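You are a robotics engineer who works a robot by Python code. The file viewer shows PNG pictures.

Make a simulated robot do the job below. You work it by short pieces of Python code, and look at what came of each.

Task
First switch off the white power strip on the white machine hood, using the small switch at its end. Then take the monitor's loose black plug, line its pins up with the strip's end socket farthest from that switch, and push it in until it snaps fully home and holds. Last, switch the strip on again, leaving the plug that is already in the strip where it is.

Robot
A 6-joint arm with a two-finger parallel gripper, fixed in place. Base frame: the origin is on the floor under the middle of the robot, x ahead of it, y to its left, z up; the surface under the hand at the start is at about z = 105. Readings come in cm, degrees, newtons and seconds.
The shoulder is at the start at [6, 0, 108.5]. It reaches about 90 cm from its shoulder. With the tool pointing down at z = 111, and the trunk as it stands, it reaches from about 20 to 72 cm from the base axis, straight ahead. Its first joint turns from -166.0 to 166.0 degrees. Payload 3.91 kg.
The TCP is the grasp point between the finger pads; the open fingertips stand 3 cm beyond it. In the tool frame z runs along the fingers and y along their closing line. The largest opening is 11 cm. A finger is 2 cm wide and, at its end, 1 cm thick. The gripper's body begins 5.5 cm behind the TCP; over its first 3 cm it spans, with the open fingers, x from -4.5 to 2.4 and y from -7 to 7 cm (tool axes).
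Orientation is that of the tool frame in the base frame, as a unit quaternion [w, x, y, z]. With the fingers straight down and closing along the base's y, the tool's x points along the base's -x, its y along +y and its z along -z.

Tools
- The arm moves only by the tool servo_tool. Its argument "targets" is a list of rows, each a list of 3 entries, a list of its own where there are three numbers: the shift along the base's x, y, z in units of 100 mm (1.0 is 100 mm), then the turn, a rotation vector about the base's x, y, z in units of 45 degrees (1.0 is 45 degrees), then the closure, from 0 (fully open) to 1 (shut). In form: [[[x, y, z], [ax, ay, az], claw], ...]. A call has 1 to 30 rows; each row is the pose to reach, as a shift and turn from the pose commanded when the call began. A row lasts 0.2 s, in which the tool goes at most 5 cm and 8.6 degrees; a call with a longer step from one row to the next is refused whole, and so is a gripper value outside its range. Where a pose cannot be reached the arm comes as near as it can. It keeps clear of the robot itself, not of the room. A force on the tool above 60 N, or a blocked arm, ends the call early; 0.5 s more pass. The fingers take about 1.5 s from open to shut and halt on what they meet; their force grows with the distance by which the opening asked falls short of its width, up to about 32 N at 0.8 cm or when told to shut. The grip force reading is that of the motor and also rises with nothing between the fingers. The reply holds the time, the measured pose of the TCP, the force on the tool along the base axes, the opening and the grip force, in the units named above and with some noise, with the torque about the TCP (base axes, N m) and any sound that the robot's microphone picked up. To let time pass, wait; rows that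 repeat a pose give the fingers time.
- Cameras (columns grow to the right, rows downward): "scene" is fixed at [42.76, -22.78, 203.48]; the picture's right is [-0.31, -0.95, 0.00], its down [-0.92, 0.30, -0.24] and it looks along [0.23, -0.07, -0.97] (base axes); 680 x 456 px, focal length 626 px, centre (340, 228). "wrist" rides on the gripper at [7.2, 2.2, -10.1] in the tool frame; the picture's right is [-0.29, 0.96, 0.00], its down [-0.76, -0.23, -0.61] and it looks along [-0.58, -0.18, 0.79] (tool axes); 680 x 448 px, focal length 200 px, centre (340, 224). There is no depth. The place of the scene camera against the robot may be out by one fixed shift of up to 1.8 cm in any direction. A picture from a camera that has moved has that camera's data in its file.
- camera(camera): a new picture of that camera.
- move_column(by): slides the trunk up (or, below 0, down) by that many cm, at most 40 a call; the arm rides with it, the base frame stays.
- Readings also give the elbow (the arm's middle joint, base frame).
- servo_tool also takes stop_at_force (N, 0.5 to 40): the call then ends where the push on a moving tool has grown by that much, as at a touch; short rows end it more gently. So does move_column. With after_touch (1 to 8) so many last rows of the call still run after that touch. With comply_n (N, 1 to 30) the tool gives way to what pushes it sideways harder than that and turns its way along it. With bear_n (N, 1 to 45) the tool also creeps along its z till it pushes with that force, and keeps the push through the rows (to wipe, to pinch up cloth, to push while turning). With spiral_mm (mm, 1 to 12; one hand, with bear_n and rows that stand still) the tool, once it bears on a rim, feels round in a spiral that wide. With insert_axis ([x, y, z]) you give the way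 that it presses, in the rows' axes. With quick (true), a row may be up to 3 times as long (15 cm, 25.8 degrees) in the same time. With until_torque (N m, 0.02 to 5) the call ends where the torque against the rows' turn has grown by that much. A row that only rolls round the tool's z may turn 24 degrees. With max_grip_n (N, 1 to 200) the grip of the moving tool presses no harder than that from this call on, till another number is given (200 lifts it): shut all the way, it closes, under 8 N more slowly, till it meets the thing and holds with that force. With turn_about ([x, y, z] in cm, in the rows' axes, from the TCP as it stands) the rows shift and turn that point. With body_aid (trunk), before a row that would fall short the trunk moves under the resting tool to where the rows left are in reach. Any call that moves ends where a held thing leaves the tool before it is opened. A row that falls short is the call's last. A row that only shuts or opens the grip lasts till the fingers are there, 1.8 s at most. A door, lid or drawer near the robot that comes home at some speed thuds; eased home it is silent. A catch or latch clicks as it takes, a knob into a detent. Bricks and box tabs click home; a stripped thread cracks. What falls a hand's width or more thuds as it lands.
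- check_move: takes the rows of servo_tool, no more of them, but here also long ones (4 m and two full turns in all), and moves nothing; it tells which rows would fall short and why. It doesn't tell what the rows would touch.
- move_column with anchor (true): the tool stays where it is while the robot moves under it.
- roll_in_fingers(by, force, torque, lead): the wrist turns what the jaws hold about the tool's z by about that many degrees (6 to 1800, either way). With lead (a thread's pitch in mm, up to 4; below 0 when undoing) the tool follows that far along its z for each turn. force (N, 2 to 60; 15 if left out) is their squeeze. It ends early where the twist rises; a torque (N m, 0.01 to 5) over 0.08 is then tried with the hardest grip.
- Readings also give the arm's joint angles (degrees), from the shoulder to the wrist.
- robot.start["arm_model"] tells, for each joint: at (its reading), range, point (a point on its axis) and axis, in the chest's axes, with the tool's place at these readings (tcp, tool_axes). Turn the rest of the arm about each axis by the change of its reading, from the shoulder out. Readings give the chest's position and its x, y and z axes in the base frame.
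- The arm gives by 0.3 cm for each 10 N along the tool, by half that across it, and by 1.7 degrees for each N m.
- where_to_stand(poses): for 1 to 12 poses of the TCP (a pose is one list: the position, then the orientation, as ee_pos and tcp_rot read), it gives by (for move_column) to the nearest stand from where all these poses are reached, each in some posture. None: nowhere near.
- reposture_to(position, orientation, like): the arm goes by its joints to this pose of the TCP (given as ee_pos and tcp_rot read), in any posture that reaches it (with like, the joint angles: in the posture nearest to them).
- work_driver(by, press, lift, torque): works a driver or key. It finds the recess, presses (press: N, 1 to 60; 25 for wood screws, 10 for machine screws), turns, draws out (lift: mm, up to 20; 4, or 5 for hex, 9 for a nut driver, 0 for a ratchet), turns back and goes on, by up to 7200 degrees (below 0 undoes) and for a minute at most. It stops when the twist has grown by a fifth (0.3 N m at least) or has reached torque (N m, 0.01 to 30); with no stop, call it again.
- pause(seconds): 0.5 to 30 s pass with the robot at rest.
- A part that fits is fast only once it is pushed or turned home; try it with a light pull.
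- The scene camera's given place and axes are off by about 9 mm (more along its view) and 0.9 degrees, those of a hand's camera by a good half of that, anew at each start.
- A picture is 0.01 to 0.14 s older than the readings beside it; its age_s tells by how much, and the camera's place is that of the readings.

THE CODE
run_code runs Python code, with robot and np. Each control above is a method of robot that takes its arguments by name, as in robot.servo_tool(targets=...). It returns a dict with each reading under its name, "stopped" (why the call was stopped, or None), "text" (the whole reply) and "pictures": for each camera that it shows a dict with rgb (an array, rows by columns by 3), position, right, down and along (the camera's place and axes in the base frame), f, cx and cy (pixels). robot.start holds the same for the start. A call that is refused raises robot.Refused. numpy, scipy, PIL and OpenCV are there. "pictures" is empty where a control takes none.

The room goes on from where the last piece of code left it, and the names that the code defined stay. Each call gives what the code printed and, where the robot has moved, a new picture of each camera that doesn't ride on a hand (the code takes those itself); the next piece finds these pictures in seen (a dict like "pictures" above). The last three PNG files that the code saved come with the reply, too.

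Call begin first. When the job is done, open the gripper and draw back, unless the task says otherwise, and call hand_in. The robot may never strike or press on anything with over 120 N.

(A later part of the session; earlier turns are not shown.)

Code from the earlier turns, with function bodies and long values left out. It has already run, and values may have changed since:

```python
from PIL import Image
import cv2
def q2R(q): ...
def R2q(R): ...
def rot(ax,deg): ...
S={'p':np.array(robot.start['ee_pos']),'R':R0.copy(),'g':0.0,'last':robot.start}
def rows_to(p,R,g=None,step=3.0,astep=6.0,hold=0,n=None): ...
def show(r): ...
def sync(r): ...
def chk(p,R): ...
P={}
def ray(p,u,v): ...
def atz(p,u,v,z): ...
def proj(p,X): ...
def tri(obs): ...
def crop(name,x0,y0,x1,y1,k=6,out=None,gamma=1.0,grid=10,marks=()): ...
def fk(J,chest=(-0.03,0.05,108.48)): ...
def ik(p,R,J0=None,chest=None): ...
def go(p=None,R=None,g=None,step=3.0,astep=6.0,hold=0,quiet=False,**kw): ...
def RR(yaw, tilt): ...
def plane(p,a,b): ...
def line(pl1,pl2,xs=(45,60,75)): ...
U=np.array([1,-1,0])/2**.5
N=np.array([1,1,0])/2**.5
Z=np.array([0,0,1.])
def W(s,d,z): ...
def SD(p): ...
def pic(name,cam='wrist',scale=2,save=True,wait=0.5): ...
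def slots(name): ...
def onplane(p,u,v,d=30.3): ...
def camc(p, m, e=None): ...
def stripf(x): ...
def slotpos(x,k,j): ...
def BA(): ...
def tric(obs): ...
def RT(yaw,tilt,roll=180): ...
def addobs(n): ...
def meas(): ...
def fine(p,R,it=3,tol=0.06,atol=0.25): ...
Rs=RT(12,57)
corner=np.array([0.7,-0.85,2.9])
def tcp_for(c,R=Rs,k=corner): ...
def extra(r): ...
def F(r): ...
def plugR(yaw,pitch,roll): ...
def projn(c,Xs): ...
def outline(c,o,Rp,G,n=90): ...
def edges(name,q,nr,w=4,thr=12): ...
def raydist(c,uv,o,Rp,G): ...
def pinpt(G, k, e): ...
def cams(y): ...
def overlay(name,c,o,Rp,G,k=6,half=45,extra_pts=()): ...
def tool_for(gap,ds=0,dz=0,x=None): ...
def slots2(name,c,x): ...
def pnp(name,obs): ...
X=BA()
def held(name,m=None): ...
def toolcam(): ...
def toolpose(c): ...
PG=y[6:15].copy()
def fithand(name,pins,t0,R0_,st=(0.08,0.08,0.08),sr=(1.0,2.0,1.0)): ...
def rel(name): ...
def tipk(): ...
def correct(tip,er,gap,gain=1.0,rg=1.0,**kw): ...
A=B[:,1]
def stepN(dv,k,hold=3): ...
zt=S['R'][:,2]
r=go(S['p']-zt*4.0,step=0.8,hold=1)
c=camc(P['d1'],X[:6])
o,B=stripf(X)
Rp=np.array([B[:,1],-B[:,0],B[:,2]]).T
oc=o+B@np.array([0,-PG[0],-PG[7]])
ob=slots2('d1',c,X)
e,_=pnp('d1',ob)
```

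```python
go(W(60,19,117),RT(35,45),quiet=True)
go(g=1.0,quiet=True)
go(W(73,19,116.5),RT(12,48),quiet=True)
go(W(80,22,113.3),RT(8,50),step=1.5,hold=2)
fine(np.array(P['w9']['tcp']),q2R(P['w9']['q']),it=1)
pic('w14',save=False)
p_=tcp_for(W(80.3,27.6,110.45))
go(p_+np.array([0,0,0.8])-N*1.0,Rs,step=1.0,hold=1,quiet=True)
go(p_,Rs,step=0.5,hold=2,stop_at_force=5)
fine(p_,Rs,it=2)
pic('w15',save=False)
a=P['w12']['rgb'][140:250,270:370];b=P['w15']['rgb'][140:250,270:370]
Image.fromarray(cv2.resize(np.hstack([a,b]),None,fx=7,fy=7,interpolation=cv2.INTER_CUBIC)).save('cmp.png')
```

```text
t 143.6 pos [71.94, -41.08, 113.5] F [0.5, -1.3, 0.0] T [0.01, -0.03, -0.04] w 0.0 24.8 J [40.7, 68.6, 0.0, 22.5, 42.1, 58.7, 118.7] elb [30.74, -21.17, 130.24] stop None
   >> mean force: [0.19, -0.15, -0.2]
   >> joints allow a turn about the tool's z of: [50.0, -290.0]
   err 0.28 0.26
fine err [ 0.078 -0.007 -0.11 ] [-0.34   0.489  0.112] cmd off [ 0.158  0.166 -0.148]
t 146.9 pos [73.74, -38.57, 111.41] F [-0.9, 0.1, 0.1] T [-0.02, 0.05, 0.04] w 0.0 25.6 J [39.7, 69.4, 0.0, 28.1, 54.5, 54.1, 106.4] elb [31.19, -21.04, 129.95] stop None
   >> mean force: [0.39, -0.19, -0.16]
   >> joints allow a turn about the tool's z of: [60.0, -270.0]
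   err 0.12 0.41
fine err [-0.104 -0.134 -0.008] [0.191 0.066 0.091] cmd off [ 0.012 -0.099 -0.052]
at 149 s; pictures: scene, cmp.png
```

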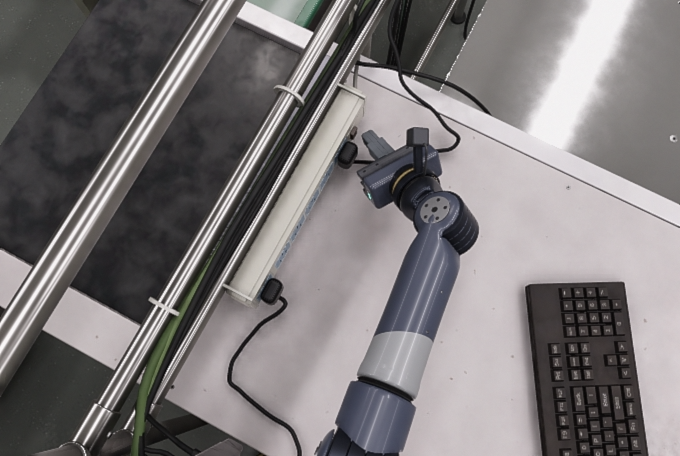

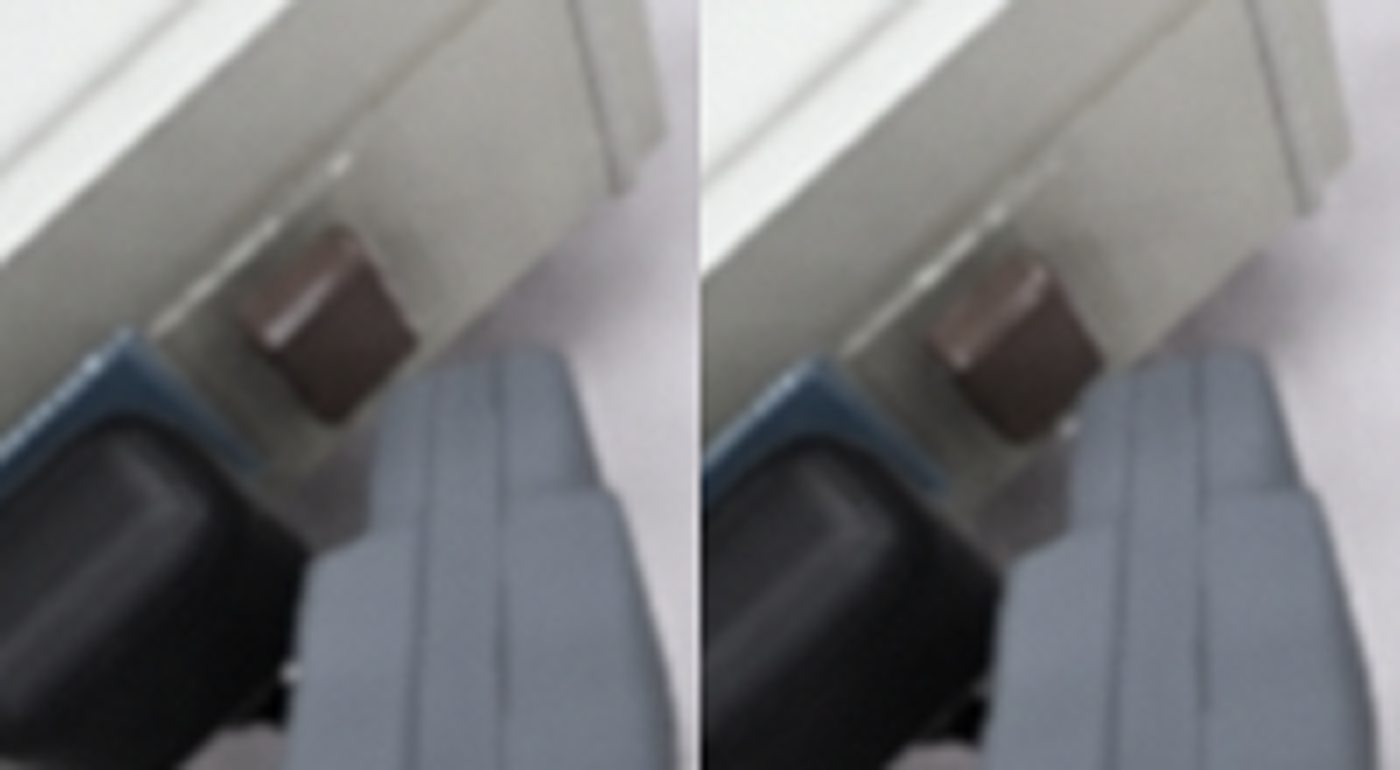

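```python
r=stepN(N*0.55,corner)
for i in range(14):
    r=stepN(N*0.1,corner)
    if np.linalg.norm(F(r))>9 or extra(r): break
r=go(S['p']-N*1.4,step=0.3,hold=2)
r=go(W(80,22,113),RT(8,50),step=1.5,hold=2)
fine(np.array(P['w9']['tcp']),q2R(P['w9']['q']),it=2)
pic('w16',save=False)
ims=[P[n]['rgb'] for n in('w9','w13','w14','w16')]
Image.fromarray(np.vstack([np.hstack(ims[:2]),np.hstack(ims[2:])])).save('cmp.png')
Image.fromarray(cv2.resize(np.hstack([a[140:250,225:315] for a in ims]),None,fx=4,fy=4,interpolation=cv2.INTER_CUBIC)).save('cmp2.png')
```

```text
pt [ 80.384  28.127 110.596] cmd [ 80.419  28.184 110.407] F [-0.311  0.424 -0.28 ] T [ 0.    -0.014  0.01 ] 0.0 []
pt [ 80.377  28.261 110.586] cmd [ 80.419  28.284 110.407] F [ 0.141 -0.099  0.37 ] T [ 0.007 -0.007  0.01 ] 0.0 []
pt [ 80.369  28.41  110.436] cmd [ 80.419  28.384 110.407] F [-0.014 -0.042  0.03 ] T [ 0.021 -0.007  0.03 ] 0.0 []
pt [ 80.313  28.495 110.376] cmd [ 80.419  28.484 110.407] F [0.021 0.177 0.21 ] T [-0.007 -0.007  0.02 ] 0.0 []
pt [ 80.313  28.532 110.376] cmd [ 80.419  28.584 110.407] F [ 0.382 -1.117  0.55 ] T [-0.028  0.     0.   ] 0.0 []
pt [ 80.275  28.535 110.294] cmd [ 80.419  28.684 110.407] F [ 1.004 -2.22  -1.22 ] T [-0.078 -0.021 -0.08 ] 0.0 []
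pt [ 80.275  28.592 110.294] cmd [ 80.419  28.784 110.407] F [ 1.004 -2.772 -1.2  ] T [-0.078  0.007 -0.04 ] 0.0 []
pt [ 80.494  28.825 110.394] cmd [ 80.419  28.884 110.407] F [-0.134 -3.458 -1.33 ] T [-0.028  0.    -0.03 ] 0.0 ['heard: click']
t 158.0 pos [73.7, -38.68, 111.43] F [0.3, 0.2, -0.7] T [-0.02, -0.02, -0.01] w 0.0 25.3 J [39.8, 69.3, 0.0, 28.0, 54.4, 54.0, 106.0] elb [31.31, -20.97, 129.91] stop None
   >> mean force: [0.04, -0.05, -0.27]
   >> joints allow a turn about the tool's z of: [60.0, -270.0]
   err 0.17 0.08
t 159.2 pos [72.15, -41.14, 113.03] F [-0.1, 0.6, 0.1] T [-0.01, 0.01, 0.01] w 0.0 25.1 J [40.5, 68.9, 0.0, 22.7, 42.4, 58.3, 118.5] elb [31.0, -21.27, 130.22] stop None
   >> mean force: [0.15, -0.45, 0.29]
   >> joints allow a turn about the tool's z of: [50.0, -290.0]
   err 0.13 0.23
fine err [-0.078  0.021 -0.03 ] [-0.03  -0.259  0.104] cmd off [-0.06  -0.015 -0.096]
at 161 s; pictures: scene, cmp.png, cmp2.png
```

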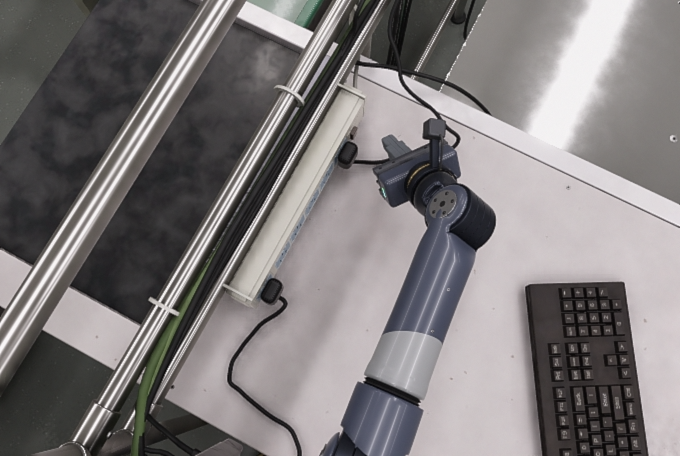

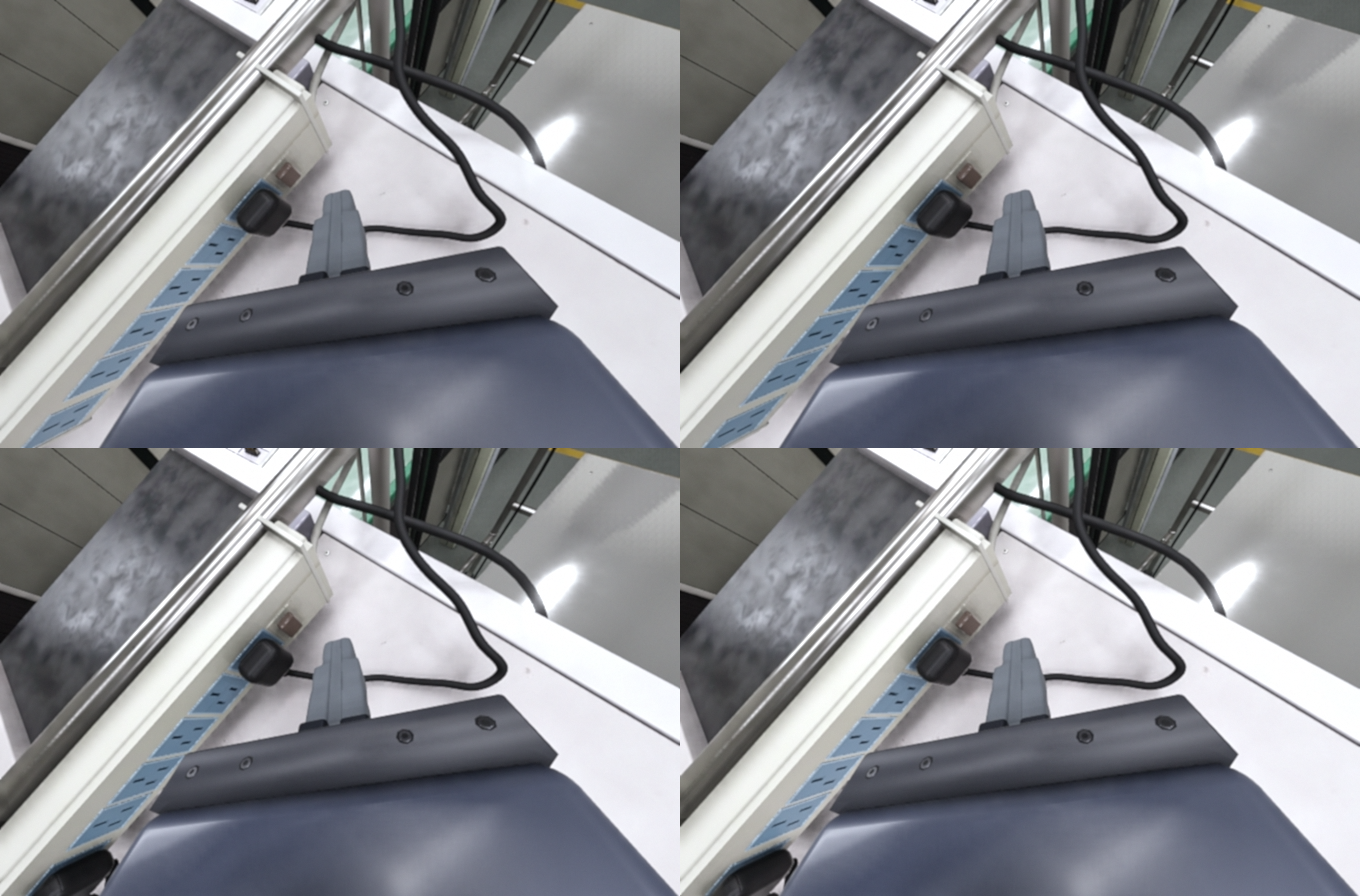

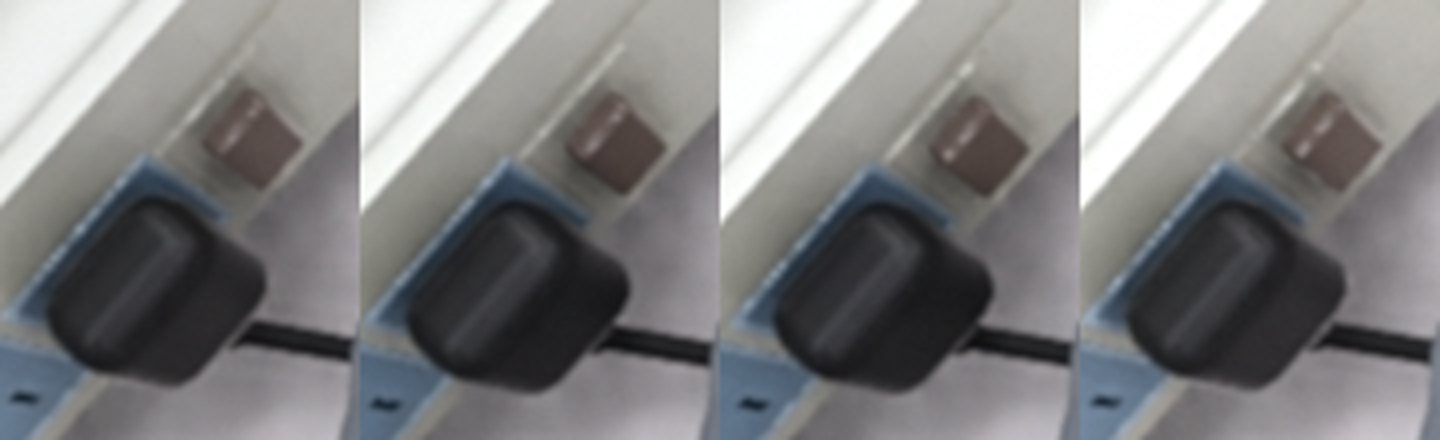

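```python
go(W(74,16,118),RT(10,45),step=2,quiet=True)
go(g=0.0,quiet=True)
go(W(60,8,124),RT(20,45),step=2,hold=2)
pic('end',wait=2)
show(S['last'])
pic('s2','scene')
```

```text
t 168.4 pos [48.2, -36.81, 123.97] F [-0.7, -0.1, 0.5] T [0.02, 0.01, -0.02] w 10.97 0.0 J [55.6, 33.5, 0.0, 64.7, 45.2, 73.8, 94.8] elb [15.72, -14.35, 146.46] stop None
   >> mean force: [-0.3, 0.11, 0.11]
   >> joints allow a turn about the tool's z of: [70.0, -260.0]
   err 0.13 0.38
t 170.4 pos [48.2, -36.81, 123.98] F [0.4, 0.1, 0.6] T [0.03, 0.02, 0.0] w 10.97 0.0 J [55.6, 33.5, 0.0, 64.7, 45.2, 73.8, 94.8] elb [15.72, -14.35, 146.46] stop None
   >> mean force: [0.06, -0.05, 0.12]
at 171 s; pictures: scene, end.png, s2.png
```

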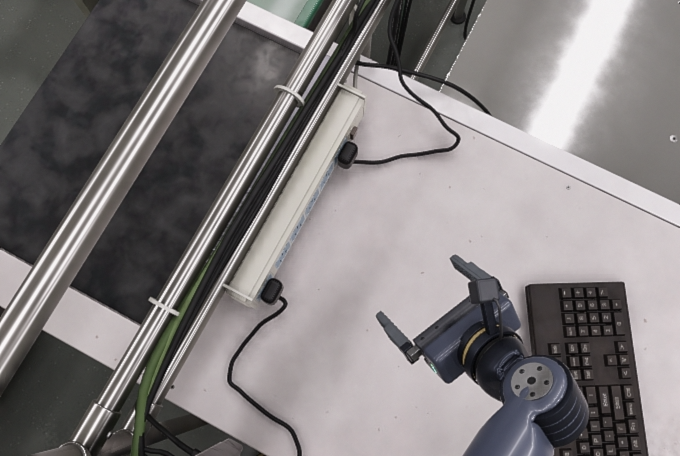

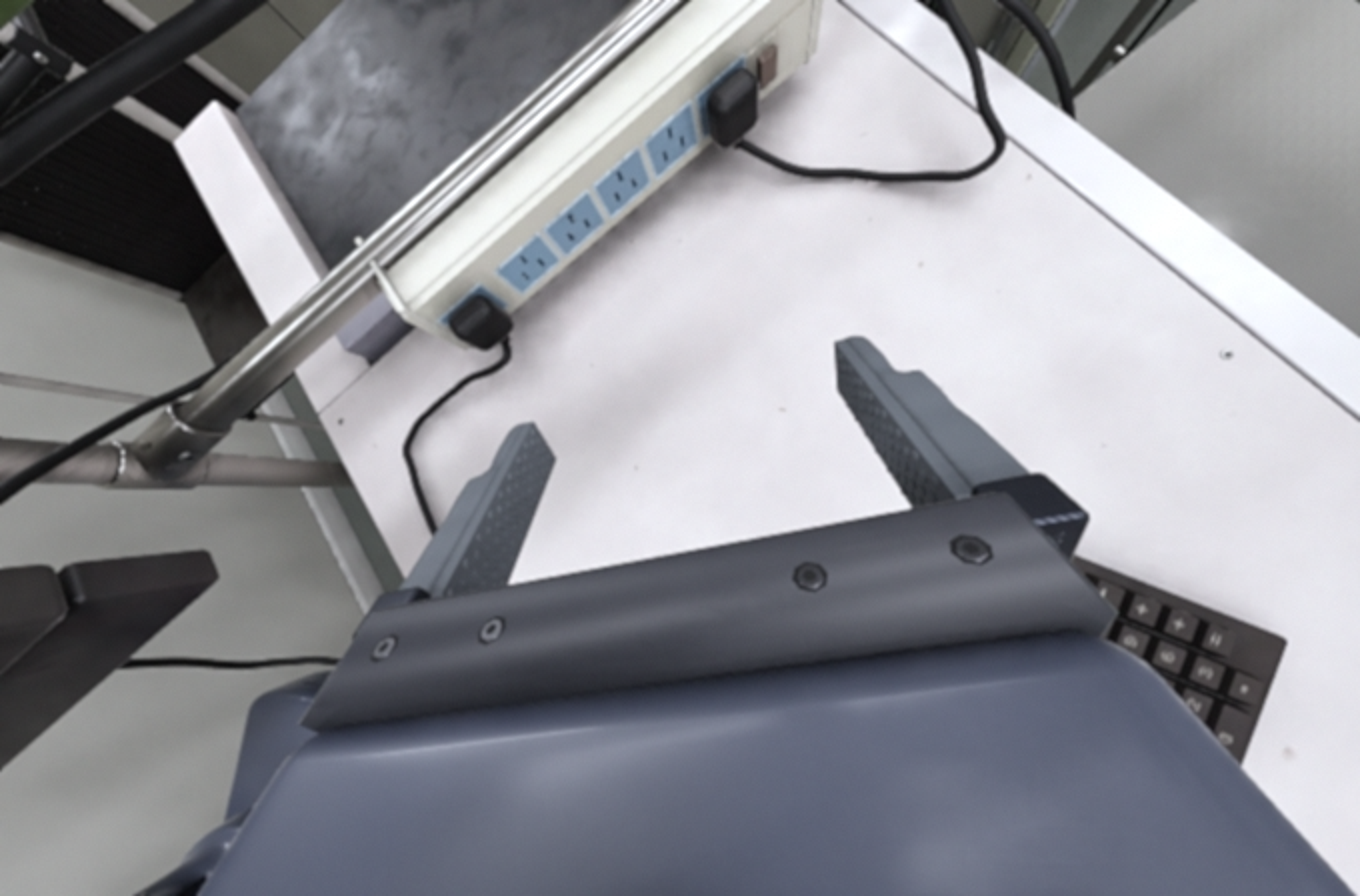

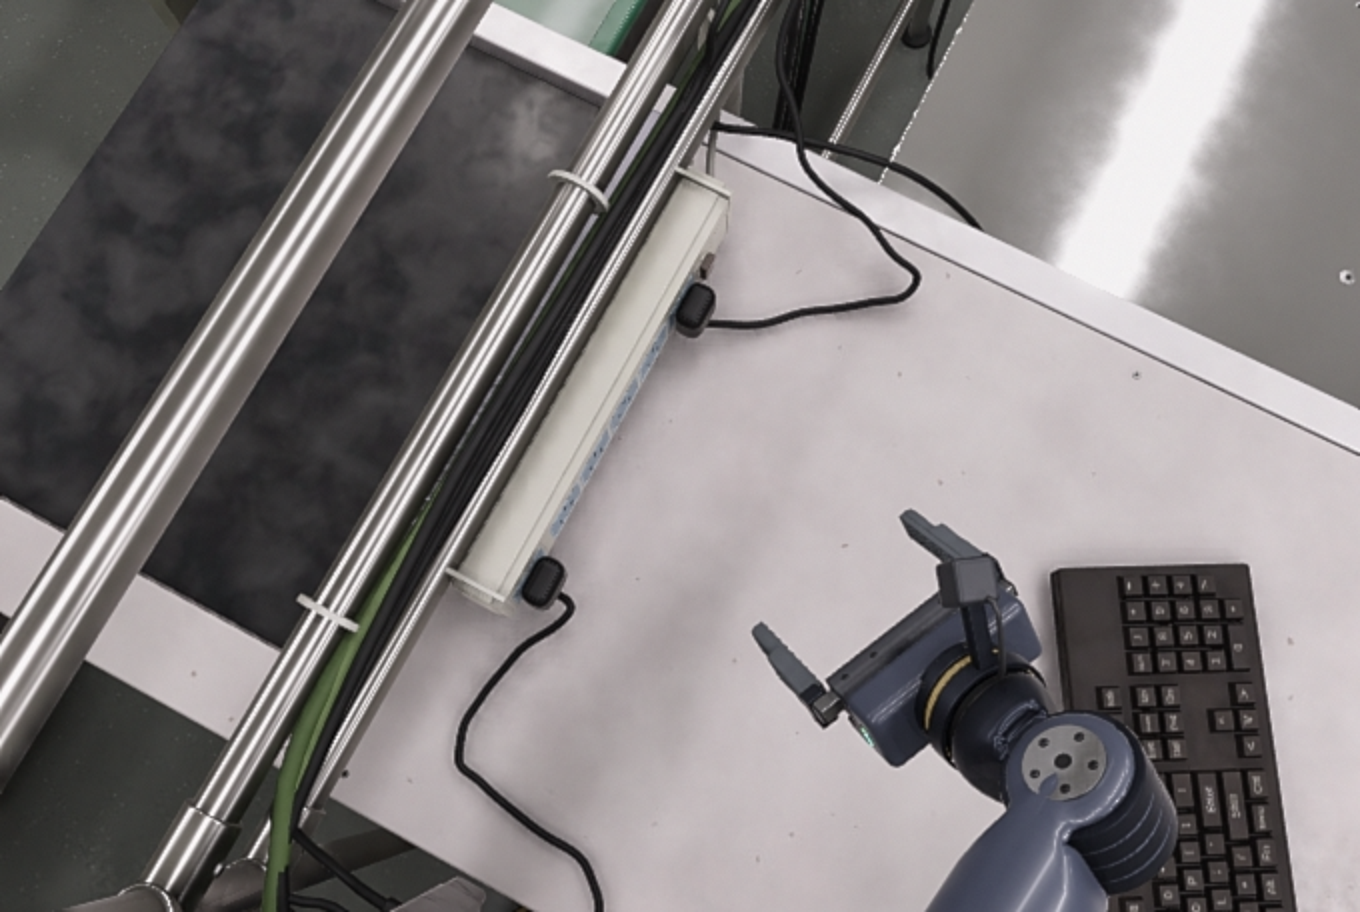

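Request:
hand_in()

```text
Handed in.
```

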